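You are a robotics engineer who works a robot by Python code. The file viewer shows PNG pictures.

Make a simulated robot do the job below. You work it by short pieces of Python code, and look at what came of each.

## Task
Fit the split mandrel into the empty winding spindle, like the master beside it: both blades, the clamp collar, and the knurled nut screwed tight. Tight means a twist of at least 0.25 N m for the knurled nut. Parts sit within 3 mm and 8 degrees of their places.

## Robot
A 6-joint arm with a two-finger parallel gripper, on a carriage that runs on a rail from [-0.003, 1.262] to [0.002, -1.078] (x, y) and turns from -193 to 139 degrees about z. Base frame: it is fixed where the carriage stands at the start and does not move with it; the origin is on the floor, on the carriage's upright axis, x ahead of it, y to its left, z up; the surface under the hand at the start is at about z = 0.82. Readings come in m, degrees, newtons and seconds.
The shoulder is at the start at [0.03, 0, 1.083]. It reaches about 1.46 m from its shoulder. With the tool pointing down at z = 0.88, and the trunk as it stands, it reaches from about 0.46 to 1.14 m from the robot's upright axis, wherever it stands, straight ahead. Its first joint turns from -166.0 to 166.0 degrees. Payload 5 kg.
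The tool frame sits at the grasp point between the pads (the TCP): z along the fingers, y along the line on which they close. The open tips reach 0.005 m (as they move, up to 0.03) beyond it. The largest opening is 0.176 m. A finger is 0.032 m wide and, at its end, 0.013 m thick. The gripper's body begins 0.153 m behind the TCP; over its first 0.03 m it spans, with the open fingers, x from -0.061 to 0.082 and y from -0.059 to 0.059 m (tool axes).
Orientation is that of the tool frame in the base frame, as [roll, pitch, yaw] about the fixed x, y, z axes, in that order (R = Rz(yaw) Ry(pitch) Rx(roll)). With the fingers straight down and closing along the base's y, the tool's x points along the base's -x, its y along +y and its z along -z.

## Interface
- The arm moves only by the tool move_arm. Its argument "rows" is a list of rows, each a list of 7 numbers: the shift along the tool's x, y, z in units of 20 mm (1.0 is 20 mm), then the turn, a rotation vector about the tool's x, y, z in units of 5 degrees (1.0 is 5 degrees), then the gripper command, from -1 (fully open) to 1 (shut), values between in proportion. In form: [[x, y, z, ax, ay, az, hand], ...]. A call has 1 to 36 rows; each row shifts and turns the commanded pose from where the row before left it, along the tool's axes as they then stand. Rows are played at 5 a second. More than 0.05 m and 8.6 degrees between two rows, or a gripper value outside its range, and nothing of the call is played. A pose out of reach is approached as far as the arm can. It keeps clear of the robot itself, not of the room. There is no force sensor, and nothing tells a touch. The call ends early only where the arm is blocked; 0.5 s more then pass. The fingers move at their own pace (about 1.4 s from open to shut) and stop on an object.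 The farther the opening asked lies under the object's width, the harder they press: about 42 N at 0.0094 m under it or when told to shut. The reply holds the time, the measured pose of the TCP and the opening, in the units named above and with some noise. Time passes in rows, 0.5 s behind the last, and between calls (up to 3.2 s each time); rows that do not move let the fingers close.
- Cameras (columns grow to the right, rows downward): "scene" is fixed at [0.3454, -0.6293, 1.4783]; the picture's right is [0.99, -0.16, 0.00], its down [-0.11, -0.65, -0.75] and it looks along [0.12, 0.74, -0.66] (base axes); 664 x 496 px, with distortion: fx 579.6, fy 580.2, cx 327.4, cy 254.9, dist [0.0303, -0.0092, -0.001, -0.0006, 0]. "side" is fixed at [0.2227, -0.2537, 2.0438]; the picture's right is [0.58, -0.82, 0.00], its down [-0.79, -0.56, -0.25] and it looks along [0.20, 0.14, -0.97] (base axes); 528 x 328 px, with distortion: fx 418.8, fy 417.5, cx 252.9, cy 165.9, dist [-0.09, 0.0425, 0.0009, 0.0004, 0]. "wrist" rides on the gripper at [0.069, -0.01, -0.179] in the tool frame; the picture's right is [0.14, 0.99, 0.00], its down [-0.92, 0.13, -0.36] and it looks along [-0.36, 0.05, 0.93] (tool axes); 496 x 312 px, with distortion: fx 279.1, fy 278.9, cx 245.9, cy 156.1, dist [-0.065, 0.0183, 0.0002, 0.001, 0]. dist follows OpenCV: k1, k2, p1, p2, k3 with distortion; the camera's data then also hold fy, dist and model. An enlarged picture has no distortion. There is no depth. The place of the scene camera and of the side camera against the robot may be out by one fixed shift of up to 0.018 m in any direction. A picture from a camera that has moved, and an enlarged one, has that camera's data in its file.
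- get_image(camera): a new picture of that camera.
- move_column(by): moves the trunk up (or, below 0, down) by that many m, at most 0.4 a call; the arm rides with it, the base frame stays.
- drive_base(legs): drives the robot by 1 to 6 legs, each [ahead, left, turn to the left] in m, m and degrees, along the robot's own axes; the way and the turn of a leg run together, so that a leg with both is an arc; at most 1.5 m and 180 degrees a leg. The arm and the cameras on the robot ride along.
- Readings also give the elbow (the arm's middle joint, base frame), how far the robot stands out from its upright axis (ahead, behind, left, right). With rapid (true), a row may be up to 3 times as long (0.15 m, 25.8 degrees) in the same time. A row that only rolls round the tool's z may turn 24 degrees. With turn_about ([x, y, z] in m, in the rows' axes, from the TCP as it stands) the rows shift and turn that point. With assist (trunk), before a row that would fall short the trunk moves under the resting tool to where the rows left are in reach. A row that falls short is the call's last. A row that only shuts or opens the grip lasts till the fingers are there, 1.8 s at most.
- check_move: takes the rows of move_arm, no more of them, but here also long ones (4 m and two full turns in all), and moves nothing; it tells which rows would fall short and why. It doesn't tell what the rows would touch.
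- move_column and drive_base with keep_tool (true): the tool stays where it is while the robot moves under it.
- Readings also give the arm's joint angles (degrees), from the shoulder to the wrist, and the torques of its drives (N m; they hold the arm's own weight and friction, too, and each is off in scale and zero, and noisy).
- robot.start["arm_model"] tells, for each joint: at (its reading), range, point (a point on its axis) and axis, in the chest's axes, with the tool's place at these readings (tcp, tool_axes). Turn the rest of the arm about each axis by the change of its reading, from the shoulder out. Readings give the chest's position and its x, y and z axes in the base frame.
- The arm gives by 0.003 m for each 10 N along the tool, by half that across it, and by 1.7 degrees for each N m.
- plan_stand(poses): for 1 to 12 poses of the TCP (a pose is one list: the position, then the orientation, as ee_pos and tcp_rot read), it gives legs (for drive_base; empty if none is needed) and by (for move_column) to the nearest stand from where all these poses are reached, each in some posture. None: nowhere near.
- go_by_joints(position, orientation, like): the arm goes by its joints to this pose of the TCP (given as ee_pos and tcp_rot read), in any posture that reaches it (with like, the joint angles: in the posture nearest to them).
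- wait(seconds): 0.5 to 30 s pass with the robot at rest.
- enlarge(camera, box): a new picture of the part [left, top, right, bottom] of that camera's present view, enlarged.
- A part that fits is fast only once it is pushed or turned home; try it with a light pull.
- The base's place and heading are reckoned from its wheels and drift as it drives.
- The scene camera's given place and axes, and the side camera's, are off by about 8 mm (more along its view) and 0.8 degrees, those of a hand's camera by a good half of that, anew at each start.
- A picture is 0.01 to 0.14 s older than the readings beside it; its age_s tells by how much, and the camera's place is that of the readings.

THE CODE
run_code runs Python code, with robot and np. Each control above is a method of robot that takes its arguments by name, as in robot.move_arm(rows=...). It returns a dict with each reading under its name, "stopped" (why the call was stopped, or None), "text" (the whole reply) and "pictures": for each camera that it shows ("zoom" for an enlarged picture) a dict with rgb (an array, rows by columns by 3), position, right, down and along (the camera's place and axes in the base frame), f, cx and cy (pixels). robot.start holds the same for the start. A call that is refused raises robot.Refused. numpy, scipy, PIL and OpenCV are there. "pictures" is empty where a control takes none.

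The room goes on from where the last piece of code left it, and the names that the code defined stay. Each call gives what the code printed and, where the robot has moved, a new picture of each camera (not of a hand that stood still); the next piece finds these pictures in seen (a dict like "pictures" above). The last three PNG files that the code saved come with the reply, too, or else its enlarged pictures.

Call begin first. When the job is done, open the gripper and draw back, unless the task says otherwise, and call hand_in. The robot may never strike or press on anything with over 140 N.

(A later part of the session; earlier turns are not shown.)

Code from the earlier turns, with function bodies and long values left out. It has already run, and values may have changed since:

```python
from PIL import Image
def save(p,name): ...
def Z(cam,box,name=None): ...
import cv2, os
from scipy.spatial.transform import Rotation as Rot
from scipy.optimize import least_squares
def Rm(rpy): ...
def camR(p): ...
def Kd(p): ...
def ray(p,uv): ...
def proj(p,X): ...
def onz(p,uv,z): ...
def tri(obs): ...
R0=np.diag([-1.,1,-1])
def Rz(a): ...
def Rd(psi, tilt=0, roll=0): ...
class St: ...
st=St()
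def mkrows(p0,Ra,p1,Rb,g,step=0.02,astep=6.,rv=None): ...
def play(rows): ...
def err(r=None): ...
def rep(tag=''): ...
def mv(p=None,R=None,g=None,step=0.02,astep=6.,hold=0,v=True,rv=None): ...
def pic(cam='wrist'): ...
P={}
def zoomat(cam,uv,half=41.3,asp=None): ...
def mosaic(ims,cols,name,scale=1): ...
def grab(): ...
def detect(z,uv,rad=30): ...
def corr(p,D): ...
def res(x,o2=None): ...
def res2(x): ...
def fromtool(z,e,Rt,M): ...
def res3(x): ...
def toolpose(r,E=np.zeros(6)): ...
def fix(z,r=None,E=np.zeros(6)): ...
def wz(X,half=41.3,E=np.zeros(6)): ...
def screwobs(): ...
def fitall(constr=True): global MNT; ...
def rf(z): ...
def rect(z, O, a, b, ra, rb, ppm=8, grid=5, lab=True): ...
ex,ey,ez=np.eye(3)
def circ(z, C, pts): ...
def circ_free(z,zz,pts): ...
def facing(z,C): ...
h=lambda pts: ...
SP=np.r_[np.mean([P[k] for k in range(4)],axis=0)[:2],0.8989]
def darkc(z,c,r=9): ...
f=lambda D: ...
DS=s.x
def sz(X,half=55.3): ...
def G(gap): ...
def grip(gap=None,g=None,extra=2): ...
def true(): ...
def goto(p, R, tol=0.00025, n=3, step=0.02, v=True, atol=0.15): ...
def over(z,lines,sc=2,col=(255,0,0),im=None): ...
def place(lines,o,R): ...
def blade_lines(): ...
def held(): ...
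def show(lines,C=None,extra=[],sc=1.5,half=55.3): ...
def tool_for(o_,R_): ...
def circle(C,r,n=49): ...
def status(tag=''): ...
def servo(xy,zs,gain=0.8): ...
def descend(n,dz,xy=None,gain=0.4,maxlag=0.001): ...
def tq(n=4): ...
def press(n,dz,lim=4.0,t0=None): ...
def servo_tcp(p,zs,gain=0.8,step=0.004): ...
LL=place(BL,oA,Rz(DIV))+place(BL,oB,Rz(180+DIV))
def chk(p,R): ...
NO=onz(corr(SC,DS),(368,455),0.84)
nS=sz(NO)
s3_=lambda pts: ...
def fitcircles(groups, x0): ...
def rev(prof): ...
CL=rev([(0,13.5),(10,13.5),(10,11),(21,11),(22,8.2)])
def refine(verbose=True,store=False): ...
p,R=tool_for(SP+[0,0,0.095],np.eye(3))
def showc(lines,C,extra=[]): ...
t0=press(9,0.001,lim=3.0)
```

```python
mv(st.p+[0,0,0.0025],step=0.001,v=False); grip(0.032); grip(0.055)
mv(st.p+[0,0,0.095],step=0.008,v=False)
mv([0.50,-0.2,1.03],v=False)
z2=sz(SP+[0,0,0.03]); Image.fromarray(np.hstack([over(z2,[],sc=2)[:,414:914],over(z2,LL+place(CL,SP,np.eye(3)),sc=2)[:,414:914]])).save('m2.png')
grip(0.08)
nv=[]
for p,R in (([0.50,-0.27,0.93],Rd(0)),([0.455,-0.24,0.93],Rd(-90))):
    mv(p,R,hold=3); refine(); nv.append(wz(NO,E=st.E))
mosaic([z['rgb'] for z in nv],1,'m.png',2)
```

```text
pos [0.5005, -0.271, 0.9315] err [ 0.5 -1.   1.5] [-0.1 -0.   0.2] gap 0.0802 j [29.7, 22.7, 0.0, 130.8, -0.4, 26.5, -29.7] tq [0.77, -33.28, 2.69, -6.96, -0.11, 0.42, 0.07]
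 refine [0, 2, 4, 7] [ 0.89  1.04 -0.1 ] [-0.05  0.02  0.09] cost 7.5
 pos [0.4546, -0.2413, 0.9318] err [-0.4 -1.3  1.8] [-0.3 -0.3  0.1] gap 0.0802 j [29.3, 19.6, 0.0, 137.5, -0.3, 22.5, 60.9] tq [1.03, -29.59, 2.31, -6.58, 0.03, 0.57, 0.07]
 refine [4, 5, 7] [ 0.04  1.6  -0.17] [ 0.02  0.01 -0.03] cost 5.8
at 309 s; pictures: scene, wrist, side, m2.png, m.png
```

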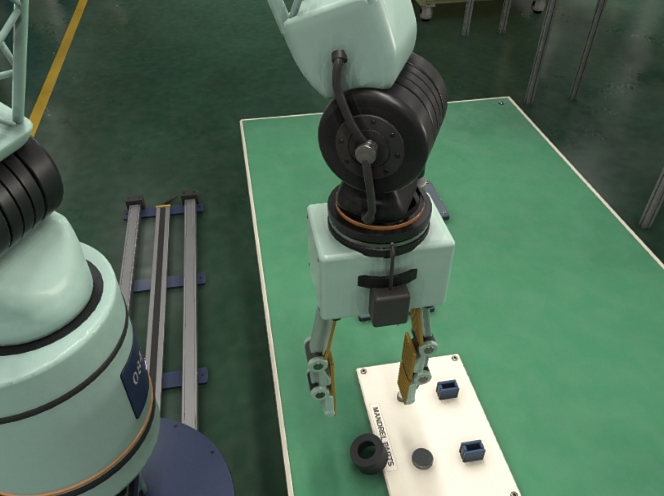

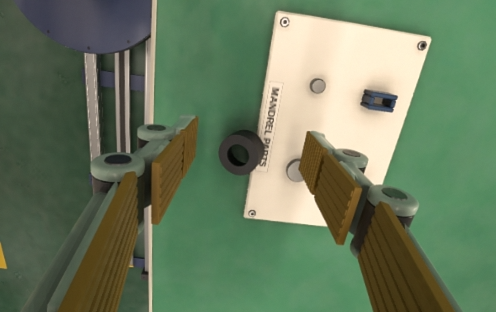

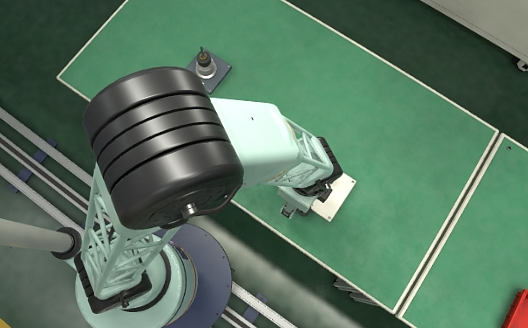

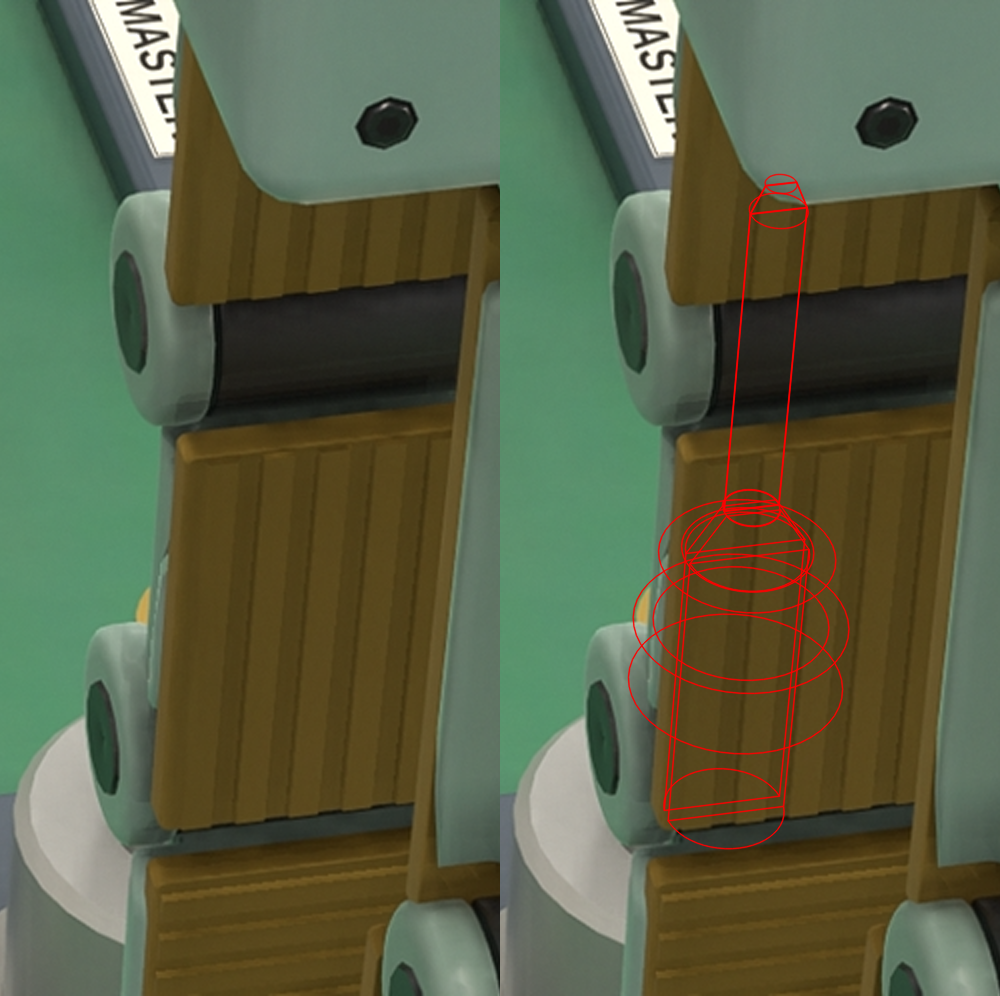

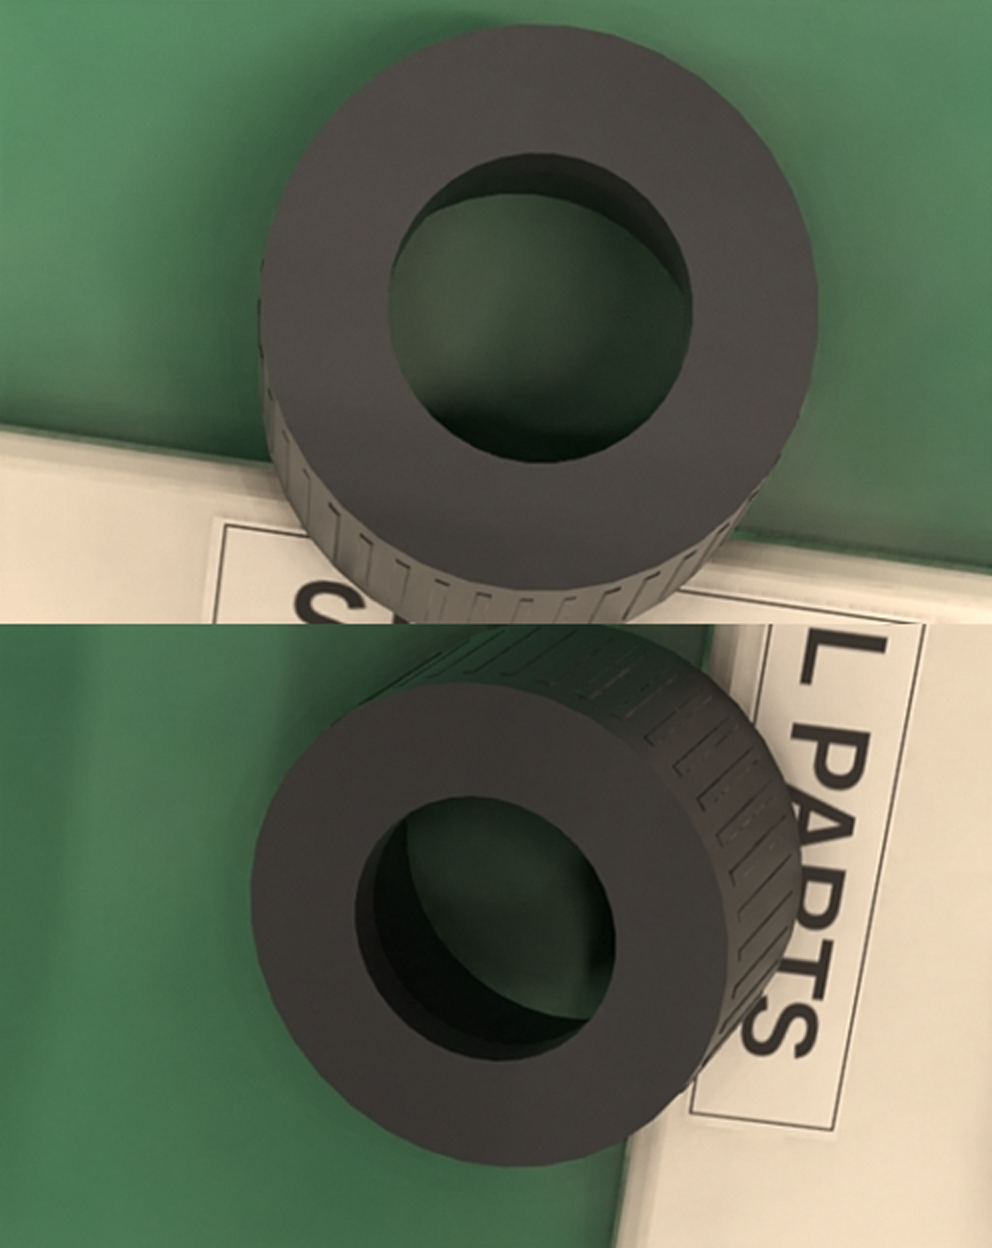

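```python
h15=lambda pts:[((x+.5)/1.5-.5,(y+.5)/1.5-.5) for x,y in pts]
h2b=lambda pts:h([(x,y-624) for x,y in pts])
def onplane(z,uv,C,n):
    o,v=ray(z,uv); return o+v*((C-o)@n)/(v@n)
gr=[(nv[0],h([(262,305),(540,24),(818,305),(540,590)]),'o'),(nv[0],h([(388,308),(540,153),(692,308),(540,463)]),'i'),
(nv[1],h2b([(251,900),(480,684),(728,950),(515,1166)]),'o'),(nv[1],h2b([(355,915),(475,796),(616,935),(497,1060)]),'i'),
(nS,h15([(333,352),(500,182),(637,315),(475,484)]),'o'),(nS,h15([(401,340),(493,249),(567,322),(475,413)]),'i'),
(nv[1],h2b([(802,880),(738,702)]),'b'),(nS,h15([(682,390),(520,556),(625,517)]),'b')]
def f(x):
    C=x[:3]; n=np.array([x[3],x[4],1]); n/=np.linalg.norm(n); out=[]
    for z,pts,k in gr:
        Cc=C-n*x[7] if k=='b' else C; r=x[6] if k=='i' else x[5]
        out+=[(np.linalg.norm(onplane(z,p,Cc,n)-Cc)-r)*1000 for p in pts]
    return out
s=least_squares(f,[0.447,-0.277,0.85,-0.3,0,0.021,0.0115,0.026],x_scale=[.001]*3+[.03]*2+[.001]*3); x=s.x
NT=x[:3]; NN=np.array([x[3],x[4],1]); NN/=np.linalg.norm(NN); print(NT,NN,np.degrees(np.arccos(NN[2])),x[5:],np.abs(s.fun).max())
NH=x[7]
def Rn(n): 
    a=np.cross(ez,n); return Rot.from_rotvec(a/np.linalg.norm(a)*np.arccos(n[2])).as_matrix()
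NL=rev([(0,21),(0,15.5),(NH*1000,21),(NH*1000,11.5)])
NB=NT-NN*NH; print(NB,'lowest',NB[2]-0.021*np.hypot(*NN[:2]))
mosaic([over(z,place(NL,NB,Rn(NN)),sc=1) for z in nv+[nS]],2,'m.png')
```

```text
[ 0.4489 -0.2723  0.8474] [-0.3321 -0.0084  0.9432] 19.403365953896532 [0.0209 0.0114 0.023 ] 0.21382785622563877
[ 0.4565 -0.2721  0.8258] lowest 0.8187743508817692
at 309 s; pictures: m.png
```

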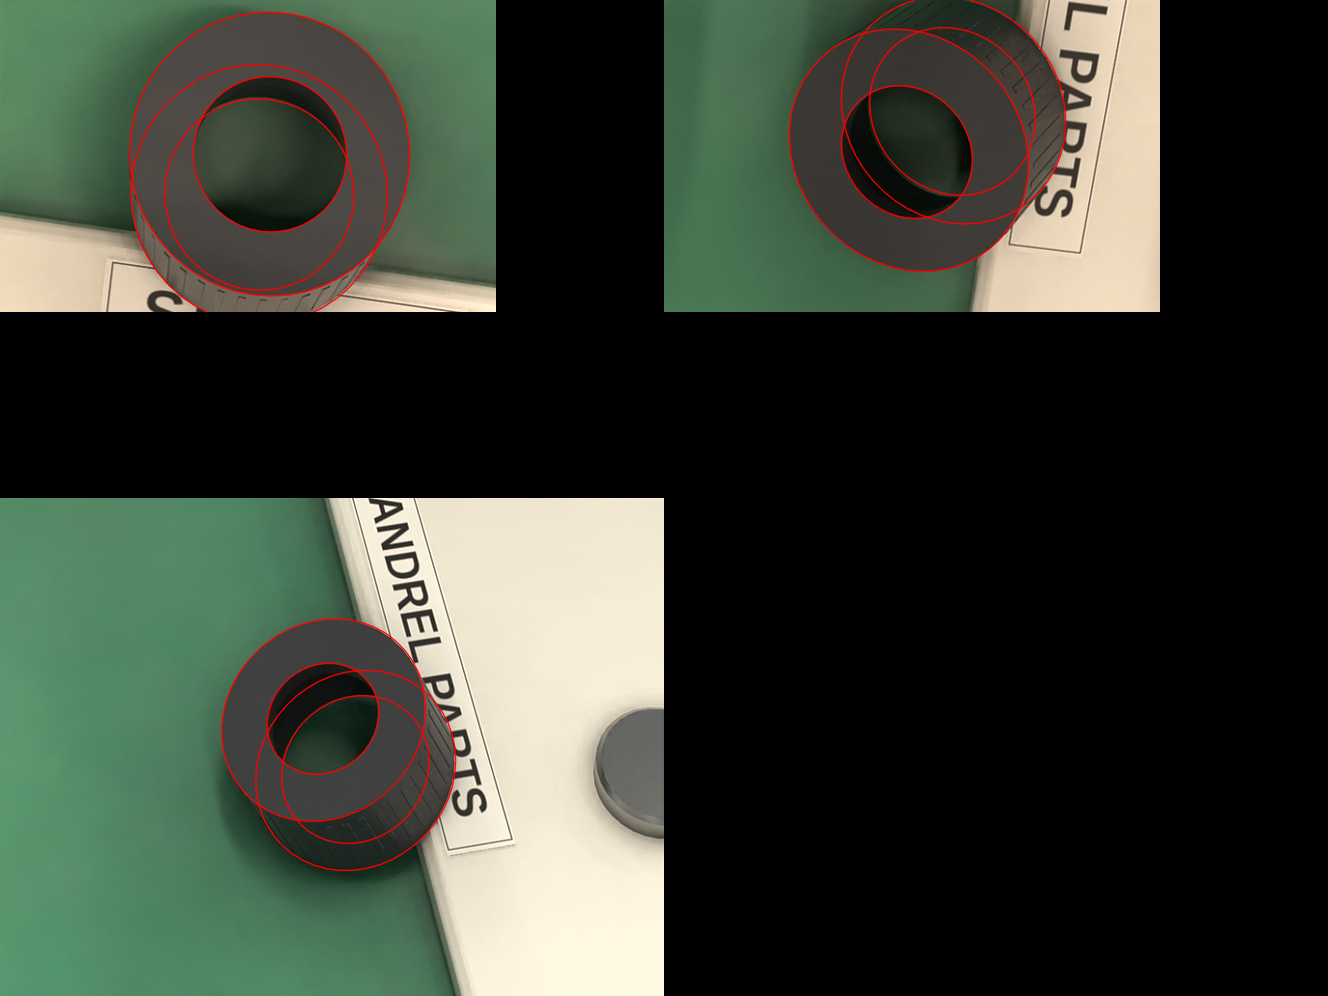

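```python
mv([0.448,-0.2735,0.93],Rd(0),v=False); grip(0.065); refine()
servo_tcp([0.448,-0.2724],[0.90,0.88,0.868,0.863],step=0.006)
z=wz(NT,E=st.E); Image.fromarray(over(z,place(NL,NB,Rn(NN)))).save('m.png'); rep(); print(st.n)
e0,Rt0=true()
```

```text
refine [0, 4, 5, 6] [ 0.2  -0.29  0.03] [ 0.05 -0.05  0.01] cost 3.6
tcp [ 0.4485 -0.2722  0.8993] [0.54 0.19] [ 0.18 -0.18  0.42]
tcp [ 0.4482 -0.2712  0.8798] [0.16 1.16] [ 0.19 -0.17  0.42]
tcp [ 0.4485 -0.2719  0.8716] [0.45 0.47] [0.82 0.02 0.43]
tcp [ 0.4484 -0.2731  0.8585] [ 0.41 -0.71] [ 0.12 -0.39  0.11]
 pos [0.4474, -0.2745, 0.8589] err [ 0.2 -0.8  0.1] [ 0.1 -0.4  0.1] gap 0.0642 j [33.3, 27.6, 0.0, 138.4, 1.0, 13.8, -34.5] tq [0.66, -33.99, 2.75, -4.52, 0.48, 0.66, -0.28]
2
at 318 s; pictures: scene, wrist, side, m.png
```

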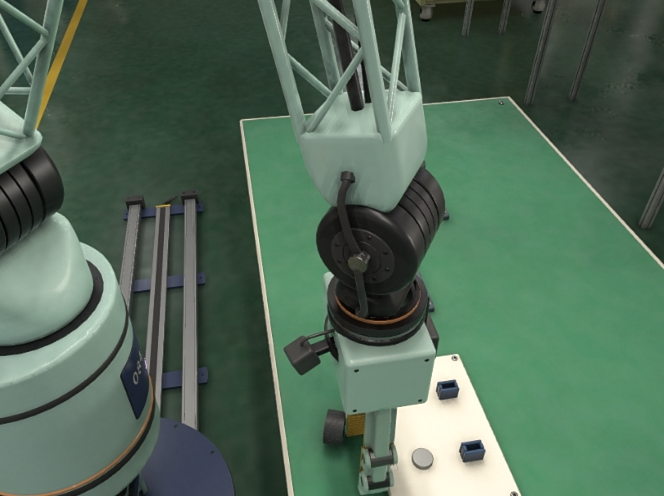

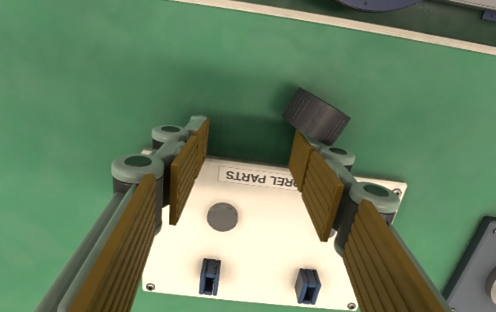

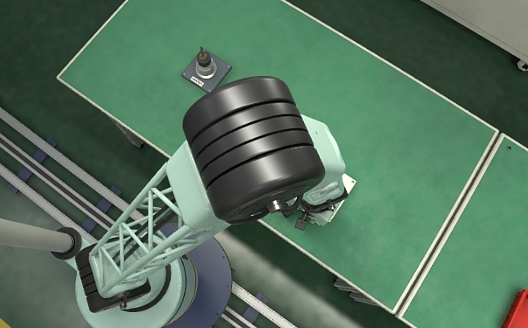

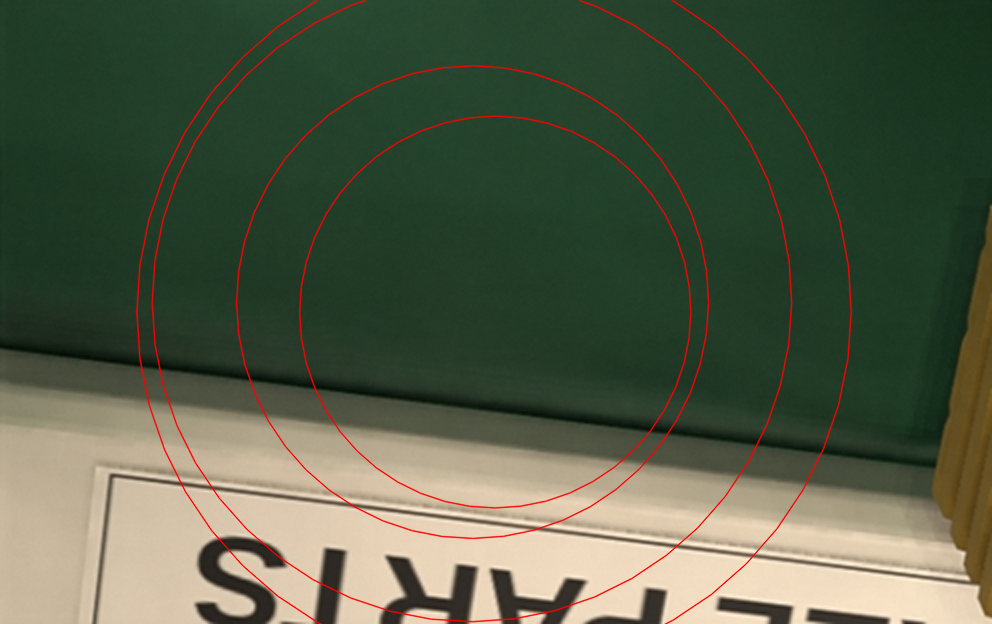

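```python
a=fix(zoomat('wrist',(312,130),70),None,st.E); b=corr(zoomat('scene',(345,430),55.3),DS); c=zoomat('side',(298,205),44)
mosaic([a['rgb']],1,'m.png',2); mosaic([b['rgb']],1,'m2.png',1.5); save(c,'z0.png')
print(tq(), st.r['text'])
print(sorted(os.listdir('.'))[-5:], len(os.listdir('.')))
```

```text
[  0.5875 -33.695    2.08    -3.885   -0.11     0.5825   0.08  ] time_s: 320.5
ee_pos: [0.4473, -0.2744, 0.8591]
tcp_rot: [-180.0, 0.3, -179.7]
finger_gap: 0.0642
joint angles: [33.2, 27.6, 0.0, 138.5, 0.3, 13.6, -33.7]
joint torques: [0.38, -33.45, 2.03, -3.75, -0.02, 0.56, 0.12]
elbow: [0.3168, -0.1875, 1.6399]
trunk travel left (down, up): [-0.05, 0.3]
robot x, y, heading: [0.0001, 0.0009, -0.0]
stands out: [0.514, 0.247, 1.492, 1.308]
chest position: [-0.0008, 0.0002, 1.082]
chest axes: [[1.0, 0.0, 0.0], [0.0, 1.0, 0.0], [0.0, 0.0, 1.0]]
['pics', 'printed.txt', 'z0.png', 'z1.png', 'z2.png'] 14
at 320 s; pictures: scene, wrist, side, m.png, m2.png, z0.png
```

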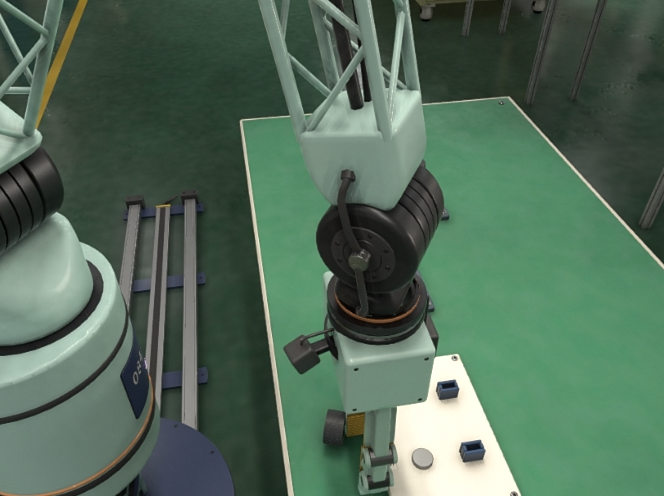

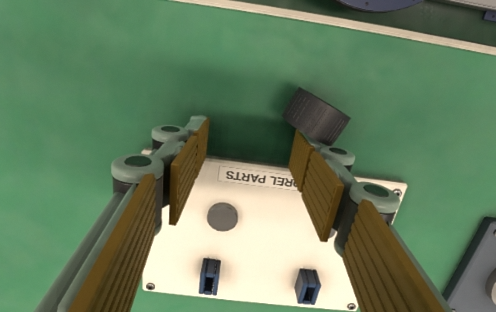

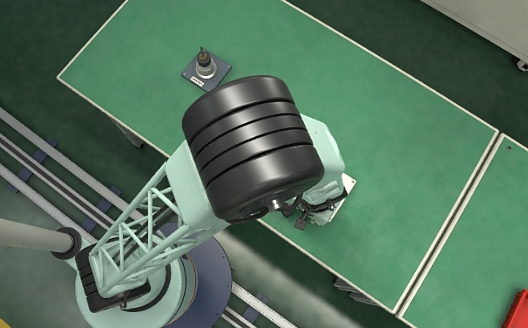

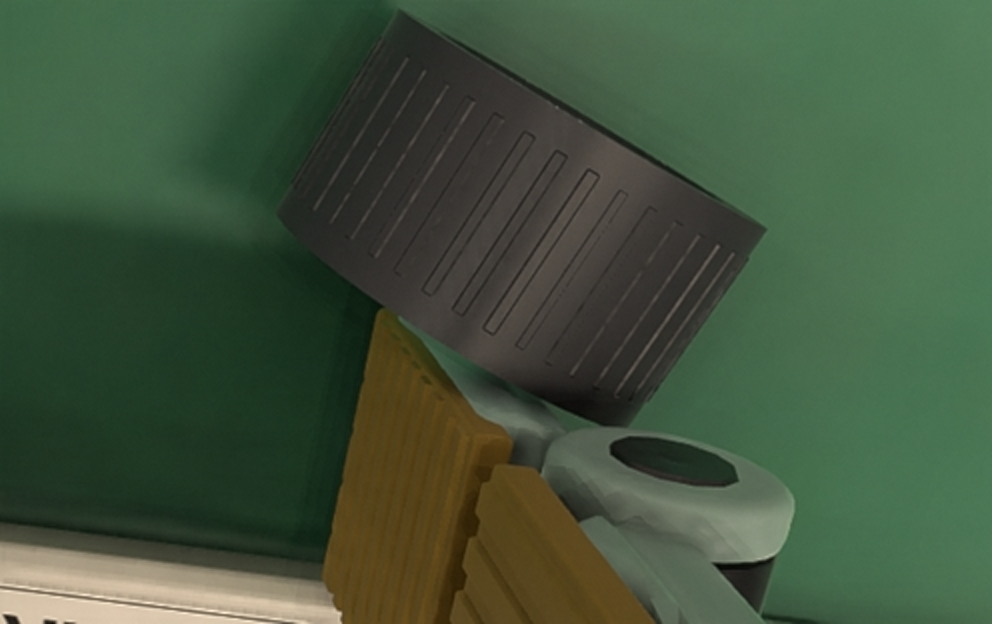

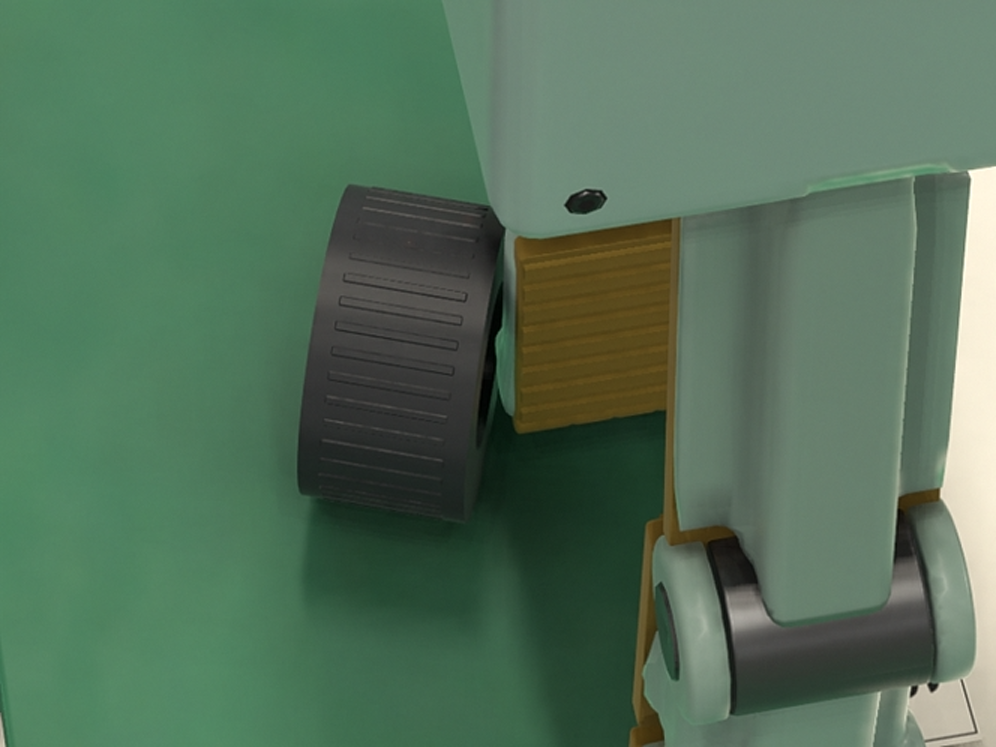

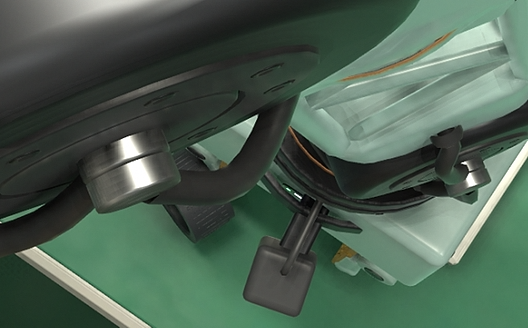

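```python
mv(st.p+[0.002,-0.0007,0.002],step=0.001,v=False); mv(st.p+[0.008,-0.003,0.003],step=0.002,v=False); mv(st.p+[0.005,0,0.06],step=0.008,hold=2)
refine()
NO=np.array([0.416,-0.23,0.84])
a=wz(NO,half=50,E=st.E); mosaic([a['rgb']],1,'m.png',2)
b=sz(NO); mosaic([b['rgb']],1,'m2.png',1.5)
```

```text
pos [0.4617, -0.2768, 0.925] err [-0.5  0.6  1.2] [ 0.  -0.3  0.3] gap 0.0642 j [32.6, 21.6, 0.0, 134.6, 0.1, 23.5, -33.0] tq [0.87, -31.34, 2.23, -6.49, 0.09, 0.35, 0.03]
 refine [0, 2, 4, 6, 7] [ 0.83  0.38 -0.12] [-0.07  0.03 -0.01] cost 8.0
at 325 s; pictures: scene, wrist, side, m.png, m2.png
```

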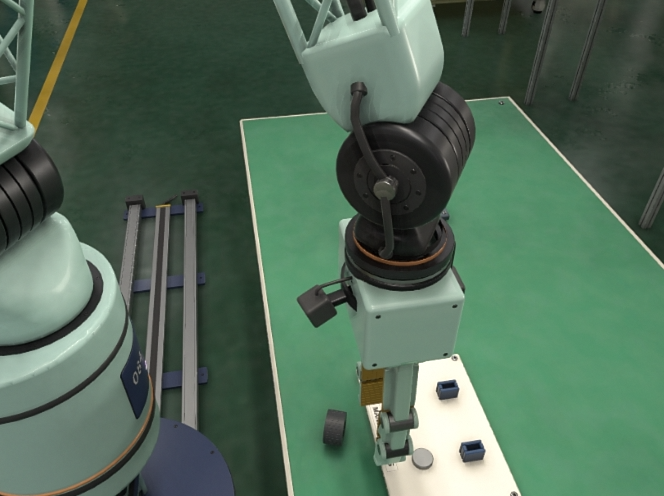

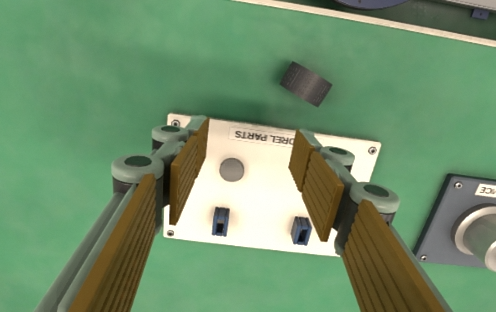

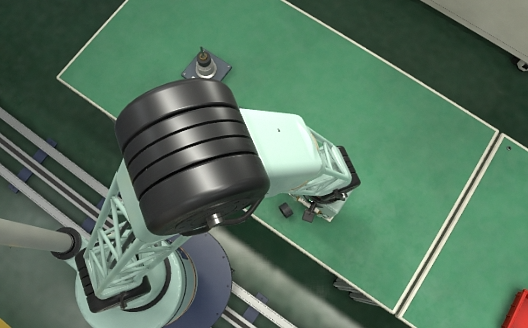

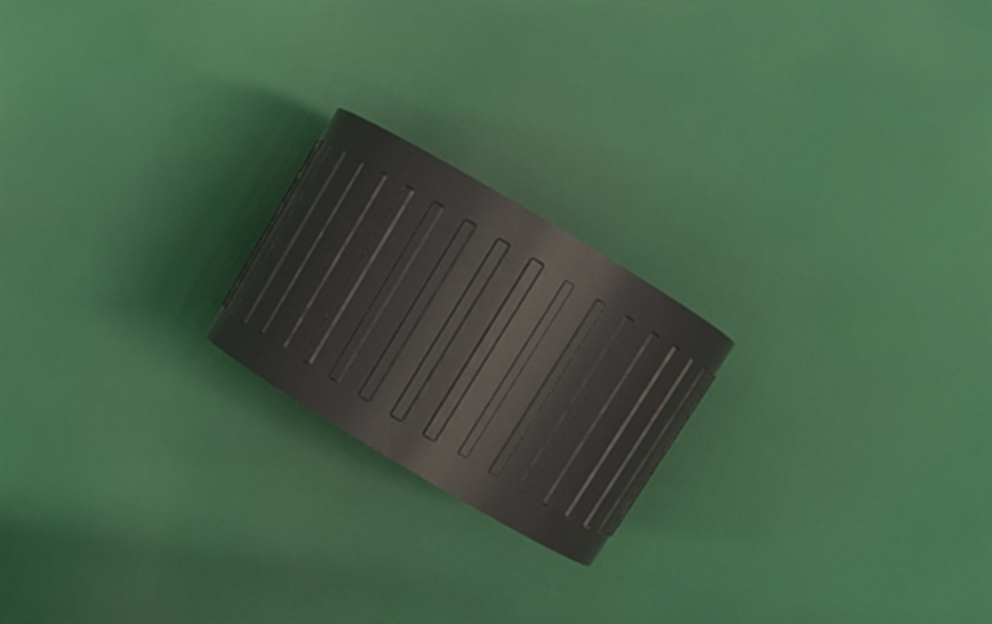

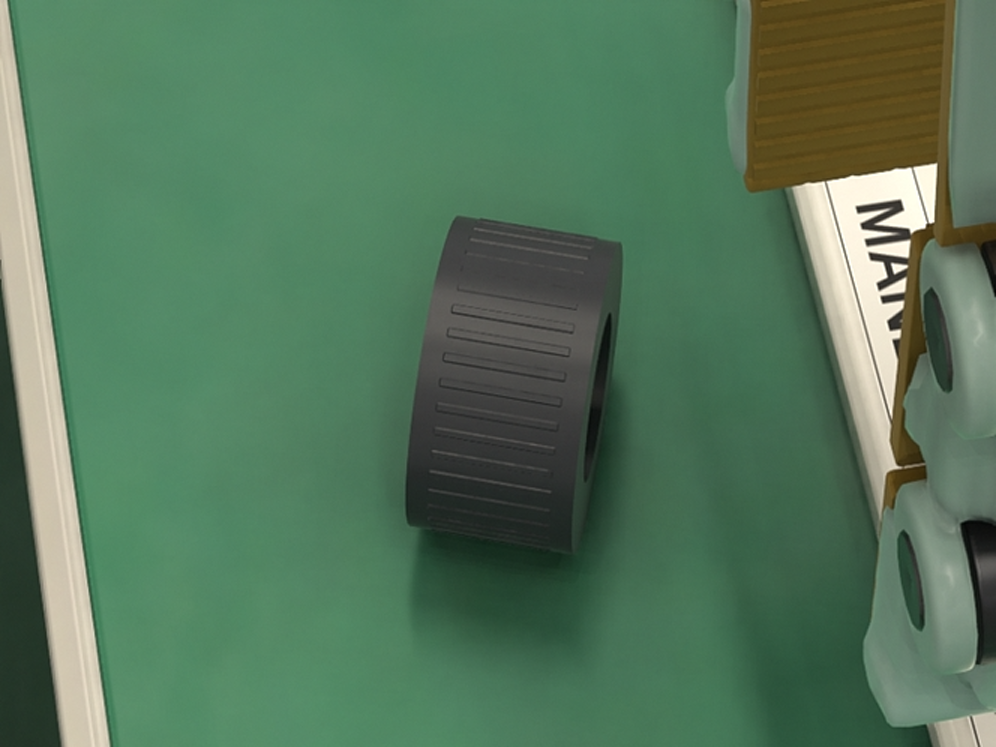

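```python
TZ=0.8189
def fitside(a,pts):
    X=np.array([onz(a,p,TZ+0.021+0.0014) for p in pts]); c=X.mean(0); n=(X[2]+X[3]-X[0]-X[1])/2; 
    w=(X[1]+X[2]-X[0]-X[3])/2
    print(c,np.linalg.norm(n),np.linalg.norm(w),np.degrees(np.arctan2(n[1],n[0])),np.degrees(np.arctan2(w[1],w[0]))-90)
    c[2]=TZ+0.021; return c,np.degrees(np.arctan2(w[1],w[0]))-90
NC,NA=fitside(a,h([(340,108),(734,343),(590,566),(208,337)]))
nn=Rz(NA)@ex; NB=NC-nn*0.0115
mosaic([over(a,place(NL,NB,Rn(nn)),sc=1),over(b,place(NL,NB,Rn(nn)),sc=1)],2,'m.png')
al=45
Rg=Rd(NA,tilt=al); print(Rg)
F=NC+nn*0.003+ez*(-0.006); pg=F-Rg[:,2]*0.030; print(pg)
print(chk(pg-Rg[:,2]*0.06,Rg)); print(chk(pg,Rg))
```

```text
[ 0.4184 -0.2313  0.8413] 0.02304523443845999 0.04264670850006828 -20.484069848477635 -20.91237015533072
[[-0.6605  0.3569 -0.6605]
 [ 0.2524  0.9341  0.2524]
 [ 0.7071  0.     -0.7071]]
[ 0.441  -0.2399  0.8551]
every row is in reach
every row is in reach
at 325 s; pictures: scene, wrist, side, m.png
```

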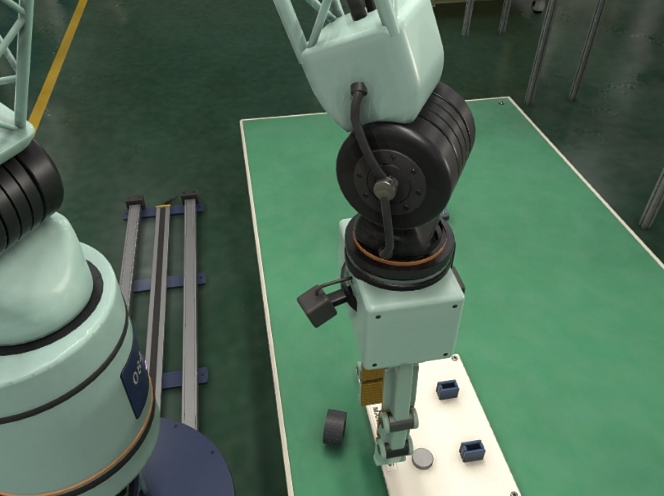

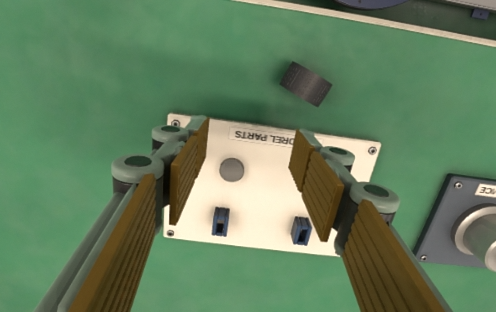

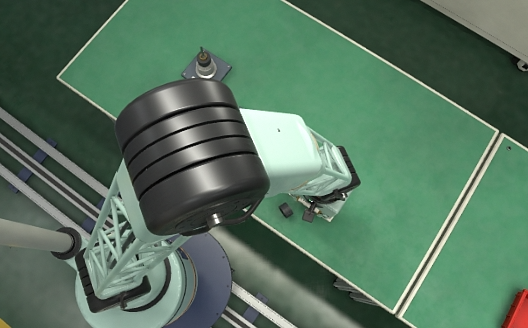

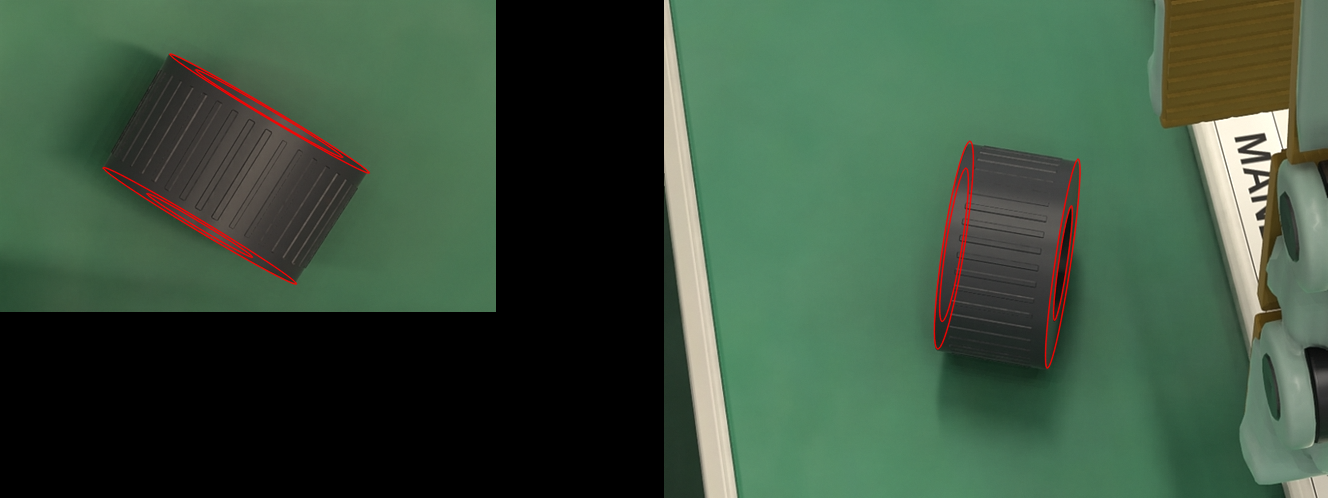

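```python
grip(0.07)
mv(pg-Rg[:,2]*0.09+[0,0,0.01],Rg,astep=5,v=False)
mv(pg-Rg[:,2]*0.045+[0,-0.001,0],Rg,step=0.008,hold=3); refine(); print(true()[0]-(pg-Rg[:,2]*0.045))
a=wz(NC,half=70,E=st.E); Image.fromarray(over(a,place(NL,NB,Rn(nn)))).save('m.png')
```

```text
pos [0.4701, -0.2513, 0.8876] err [-0.6  1.   0.7] [ 0.03 -0.33  0.17] gap 0.0703 j [26.9, 43.8, 0.0, 108.6, -4.5, 72.2, -3.1] tq [0.3, -47.16, 2.05, -5.49, -0.33, 3.04, 0.13]
 refine [0] [ 1.21 -0.08 -0.29] [-0.01 -0.01 -0.03] cost 3.5
[ 0.0006 -0.0001  0.0004]
at 331 s; pictures: scene, wrist, side, m.png
```

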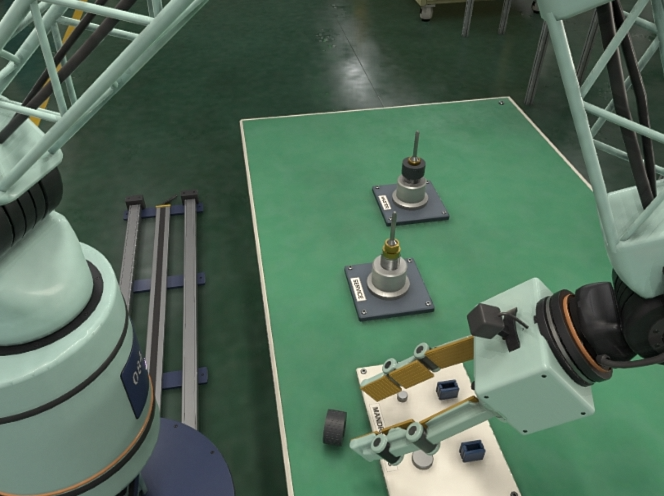

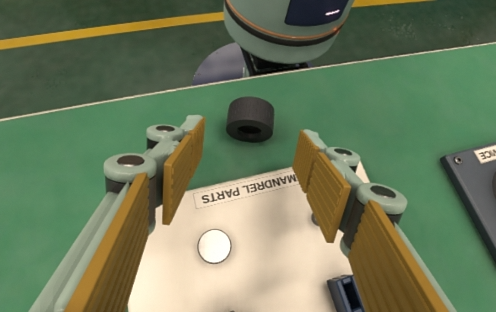

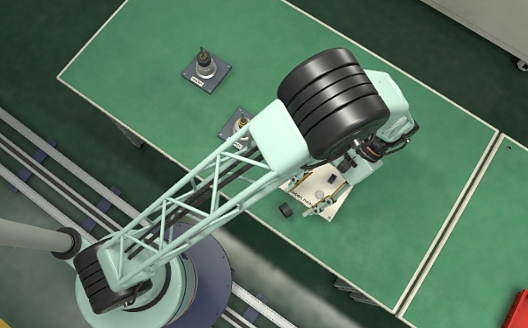

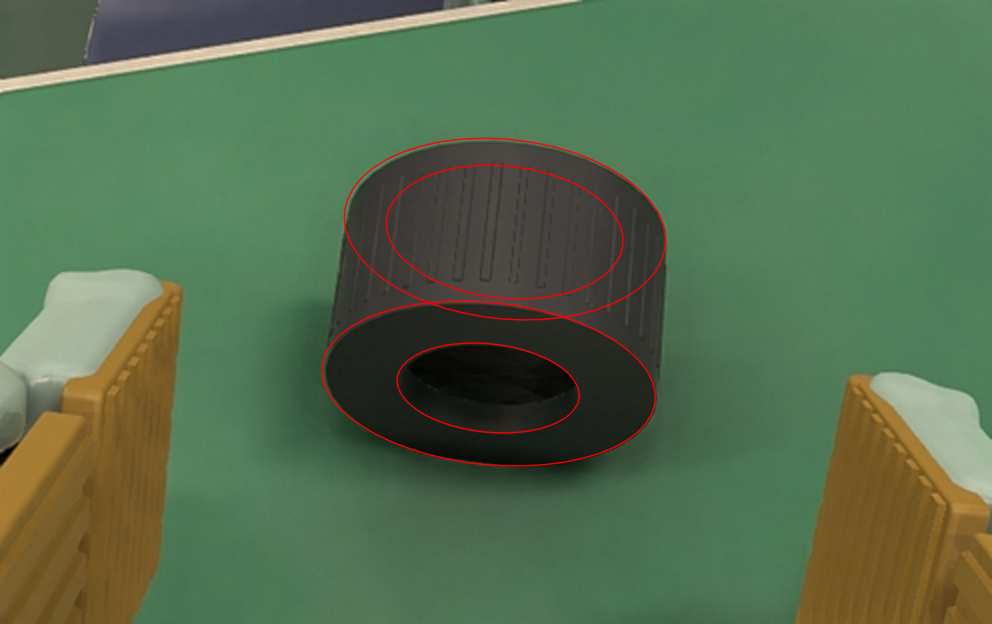

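```python
ims=[]
mv(st.p+Rg[:,2]*0.022,step=0.005,hold=2); refine(); a=wz(NC,half=70,E=st.E); ims.append(over(a,place(NL,NB,Rn(nn)),sc=1.5))
# go on only if the nut is still at its place
uv=proj(a,NC+nn*0.0115+ez*0.016)[0].astype(int); L_=proj(a,NC+Rz(NA)@ey*0.019+ez*0.002)[0].astype(int); R_=proj(a,NC-Rz(NA)@ey*0.019+ez*0.002)[0].astype(int)
px=[a['rgb'][q[1],q[0]].astype(int) for q in (uv,L_,R_)]; print(px)
if all(q[1]-q[0]<15 and q.max()<110 for q in px):
    mv(st.p+Rg[:,2]*0.023,step=0.004,hold=2); refine(); print(true()[0]-pg)
    a=wz(NC,half=70,E=st.E); ims.append(over(a,place(NL,NB,Rn(nn)),sc=1.5))
mosaic(ims,1,'m.png'); save(sz(NC),'z0.png')
```

```text
pos [0.4558, -0.2449, 0.8723] err [-0.4  1.8  0.9] [ 0.06 -0.24  0.17] gap 0.0703 j [27.0, 44.3, 0.0, 110.9, -4.6, 69.5, -3.0] tq [0.46, -47.12, 2.19, -4.84, -0.17, 3.04, 0.02]
 refine [0, 4] [ 1.1  -0.93 -0.31] [ 0.01 -0.01  0.  ] cost 4.6
[array([32, 35, 29]), array([43, 46, 41]), array([44, 45, 40])]
 pos [0.4399, -0.2391, 0.8578] err [-1.1  1.8  2.7] [ 0.03 -0.33  0.17] gap 0.0703 j [27.2, 44.7, 0.0, 113.3, -4.8, 66.6, -2.8] tq [0.6, -46.47, 2.08, -4.58, -0.13, 2.97, 0.05]
 refine [] [0. 0. 0.] [0. 0. 0.] cost 0.0
[-0.0011  0.0008  0.0027]
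at 334 s; pictures: scene, wrist, side, m.png, z0.png
```

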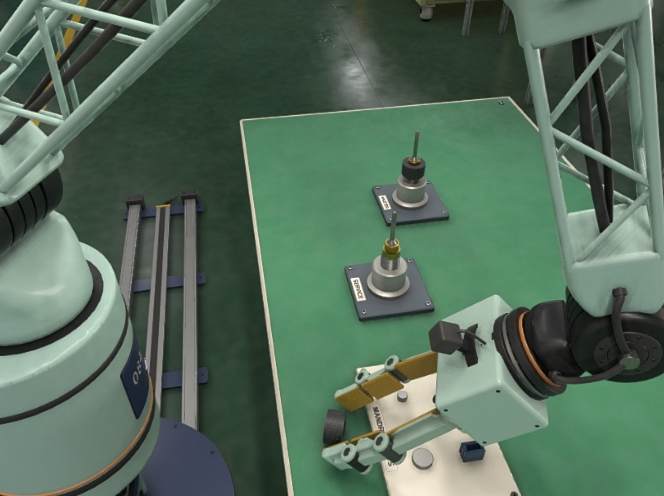

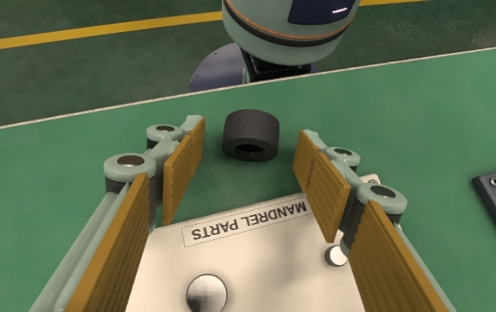

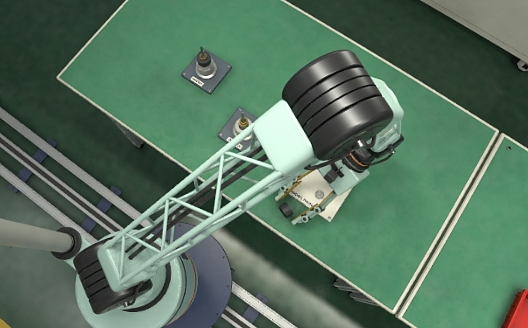

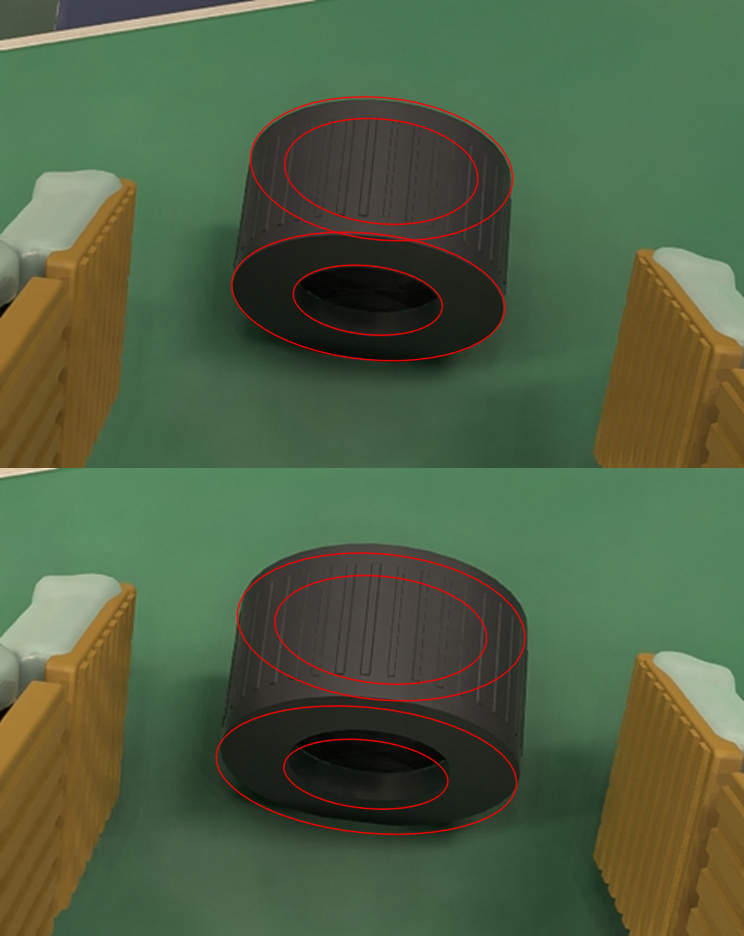

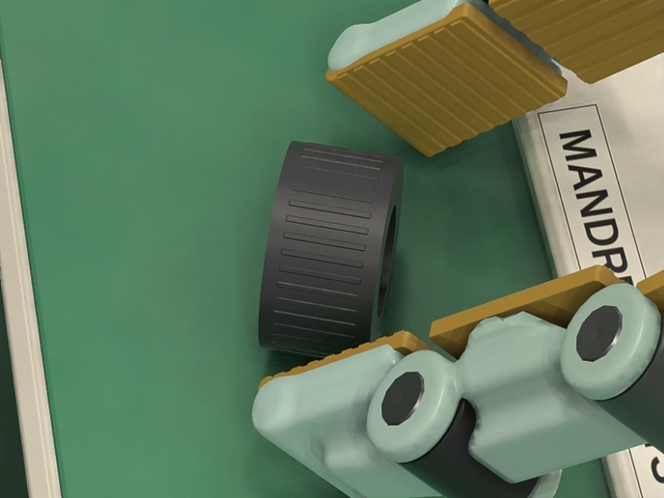

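```python
grip(0.05); grip(0.03,extra=4); rep()
hold_o=Rg.T@(NB-(pg+[0,0,0.001])); hold_R=Rg.T@Rn(nn); print(hold_o*1000)
mv(st.p+[0,0,0.01],step=0.003,v=False); mv(st.p+[0.02,0,0.06],step=0.008,hold=2); refine()
o_,R_=held(); a=wz(o_+R_[:,2]*0.012,half=50,E=st.E); Image.fromarray(over(a,place(NL,o_,R_))).save('m.png')
b=sz(o_); Image.fromarray(over(b,place(NL,o_,R_),sc=1.5)).save('m2.png')
```

```text
pos [0.4399, -0.2391, 0.8577] err [-1.1  1.8  2.6] [ 0.03 -0.33  0.17] gap 0.0405 j [27.2, 44.7, 0.0, 113.3, -4.8, 66.6, -2.8] tq [0.66, -46.18, 2.49, -4.28, -0.08, 3.22, 0.1]
[13.7886  0.     36.7175]
 pos [0.4599, -0.2411, 0.9259] err [-1.1 -0.2  0.8] [0.   0.   0.21] gap 0.0405 j [26.5, 40.4, 0.0, 109.8, -4.2, 74.7, -3.0] tq [0.56, -45.69, 1.7, -6.05, -0.2, 3.45, 0.19]
 refine [0, 2] [ 1.9  -0.18  0.94] [ 0.02 -0.01 -0.09] cost 11.8
at 340 s; pictures: scene, wrist, side, m.png, m2.png
```

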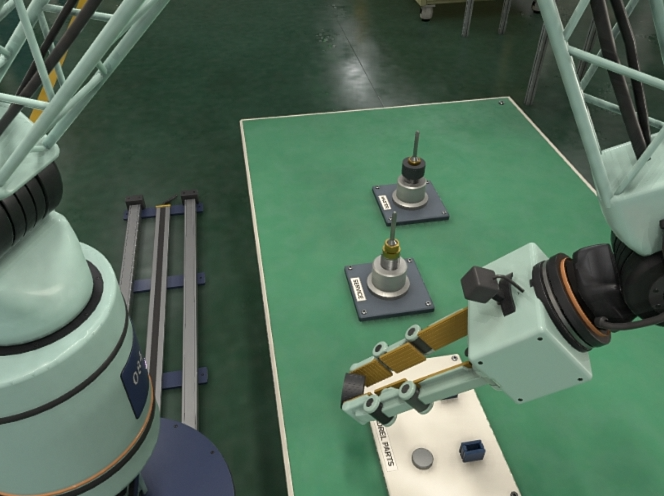

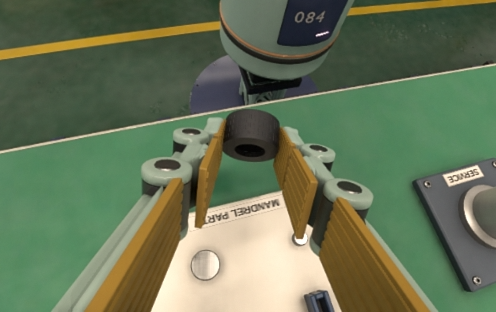

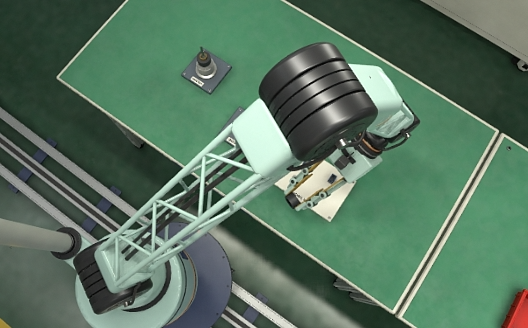

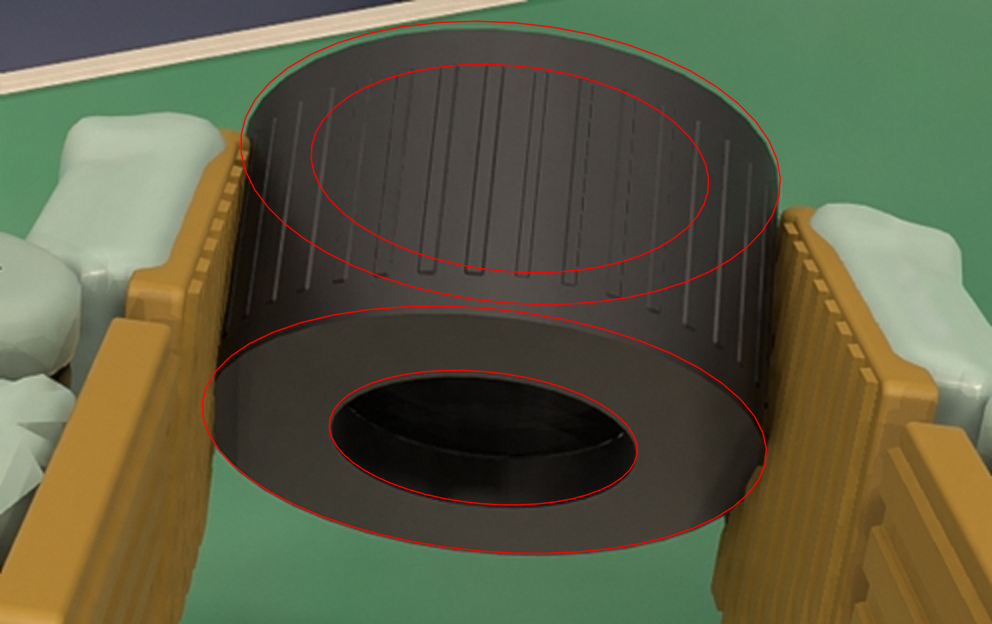

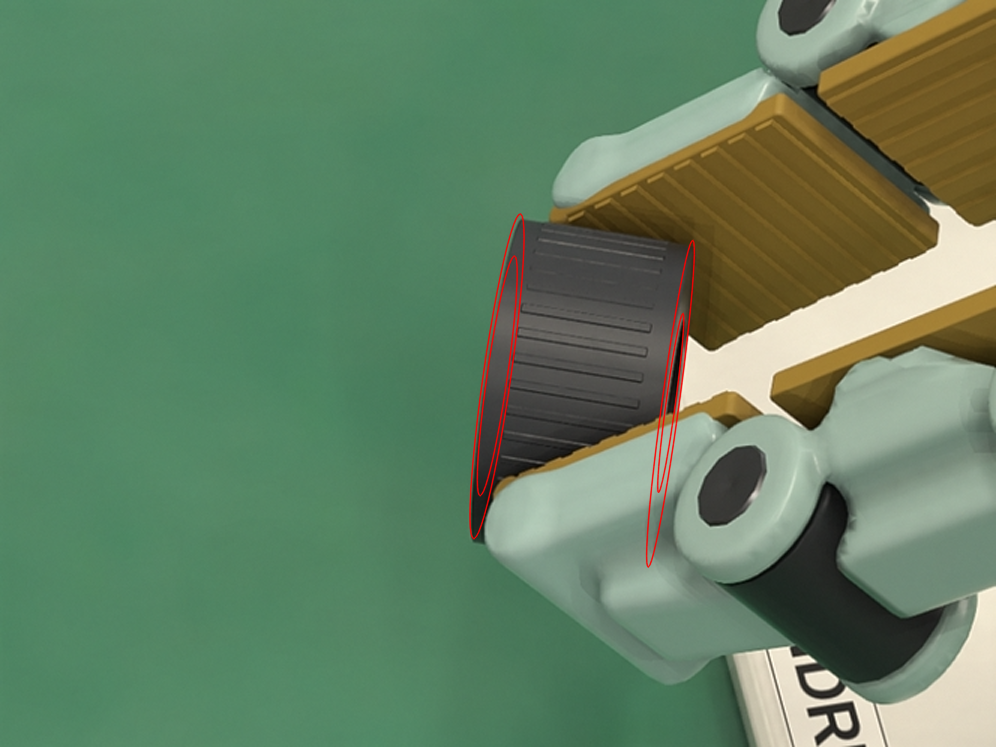

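```python
hold_o=hold_o+np.array([-0.0004,0.0001,0])
Rp=Rd(-170,tilt=-45); print(Rp@hold_R[:,2])
NP=np.array([0.68,-0.19,TZ]); pp=NP-Rp@hold_o; print(pp)
W=[([0.58,-0.24,0.99],Rd(-21)),([0.66,-0.22,0.99],Rd(-95)),([0.70,-0.20,0.99],Rd(-170)),(pp+[0,0,0.09],Rp),(pp+[0,0,0.03],Rp)]
rows=[];p_,R_=st.p,st.R
for p,R in W+[(pp,Rp)]:
    rows+=mkrows(p_,R_,np.array(p),R,st.g,0.1,20); p_,R_=np.array(p),R
print(len(rows),robot.check_move(rows=rows)['text'])
```

```text
[ 0. -0.  1.]
[ 0.6962 -0.187   0.8543]
16 every row is in reach
at 340 s; pictures: scene, wrist, side
```

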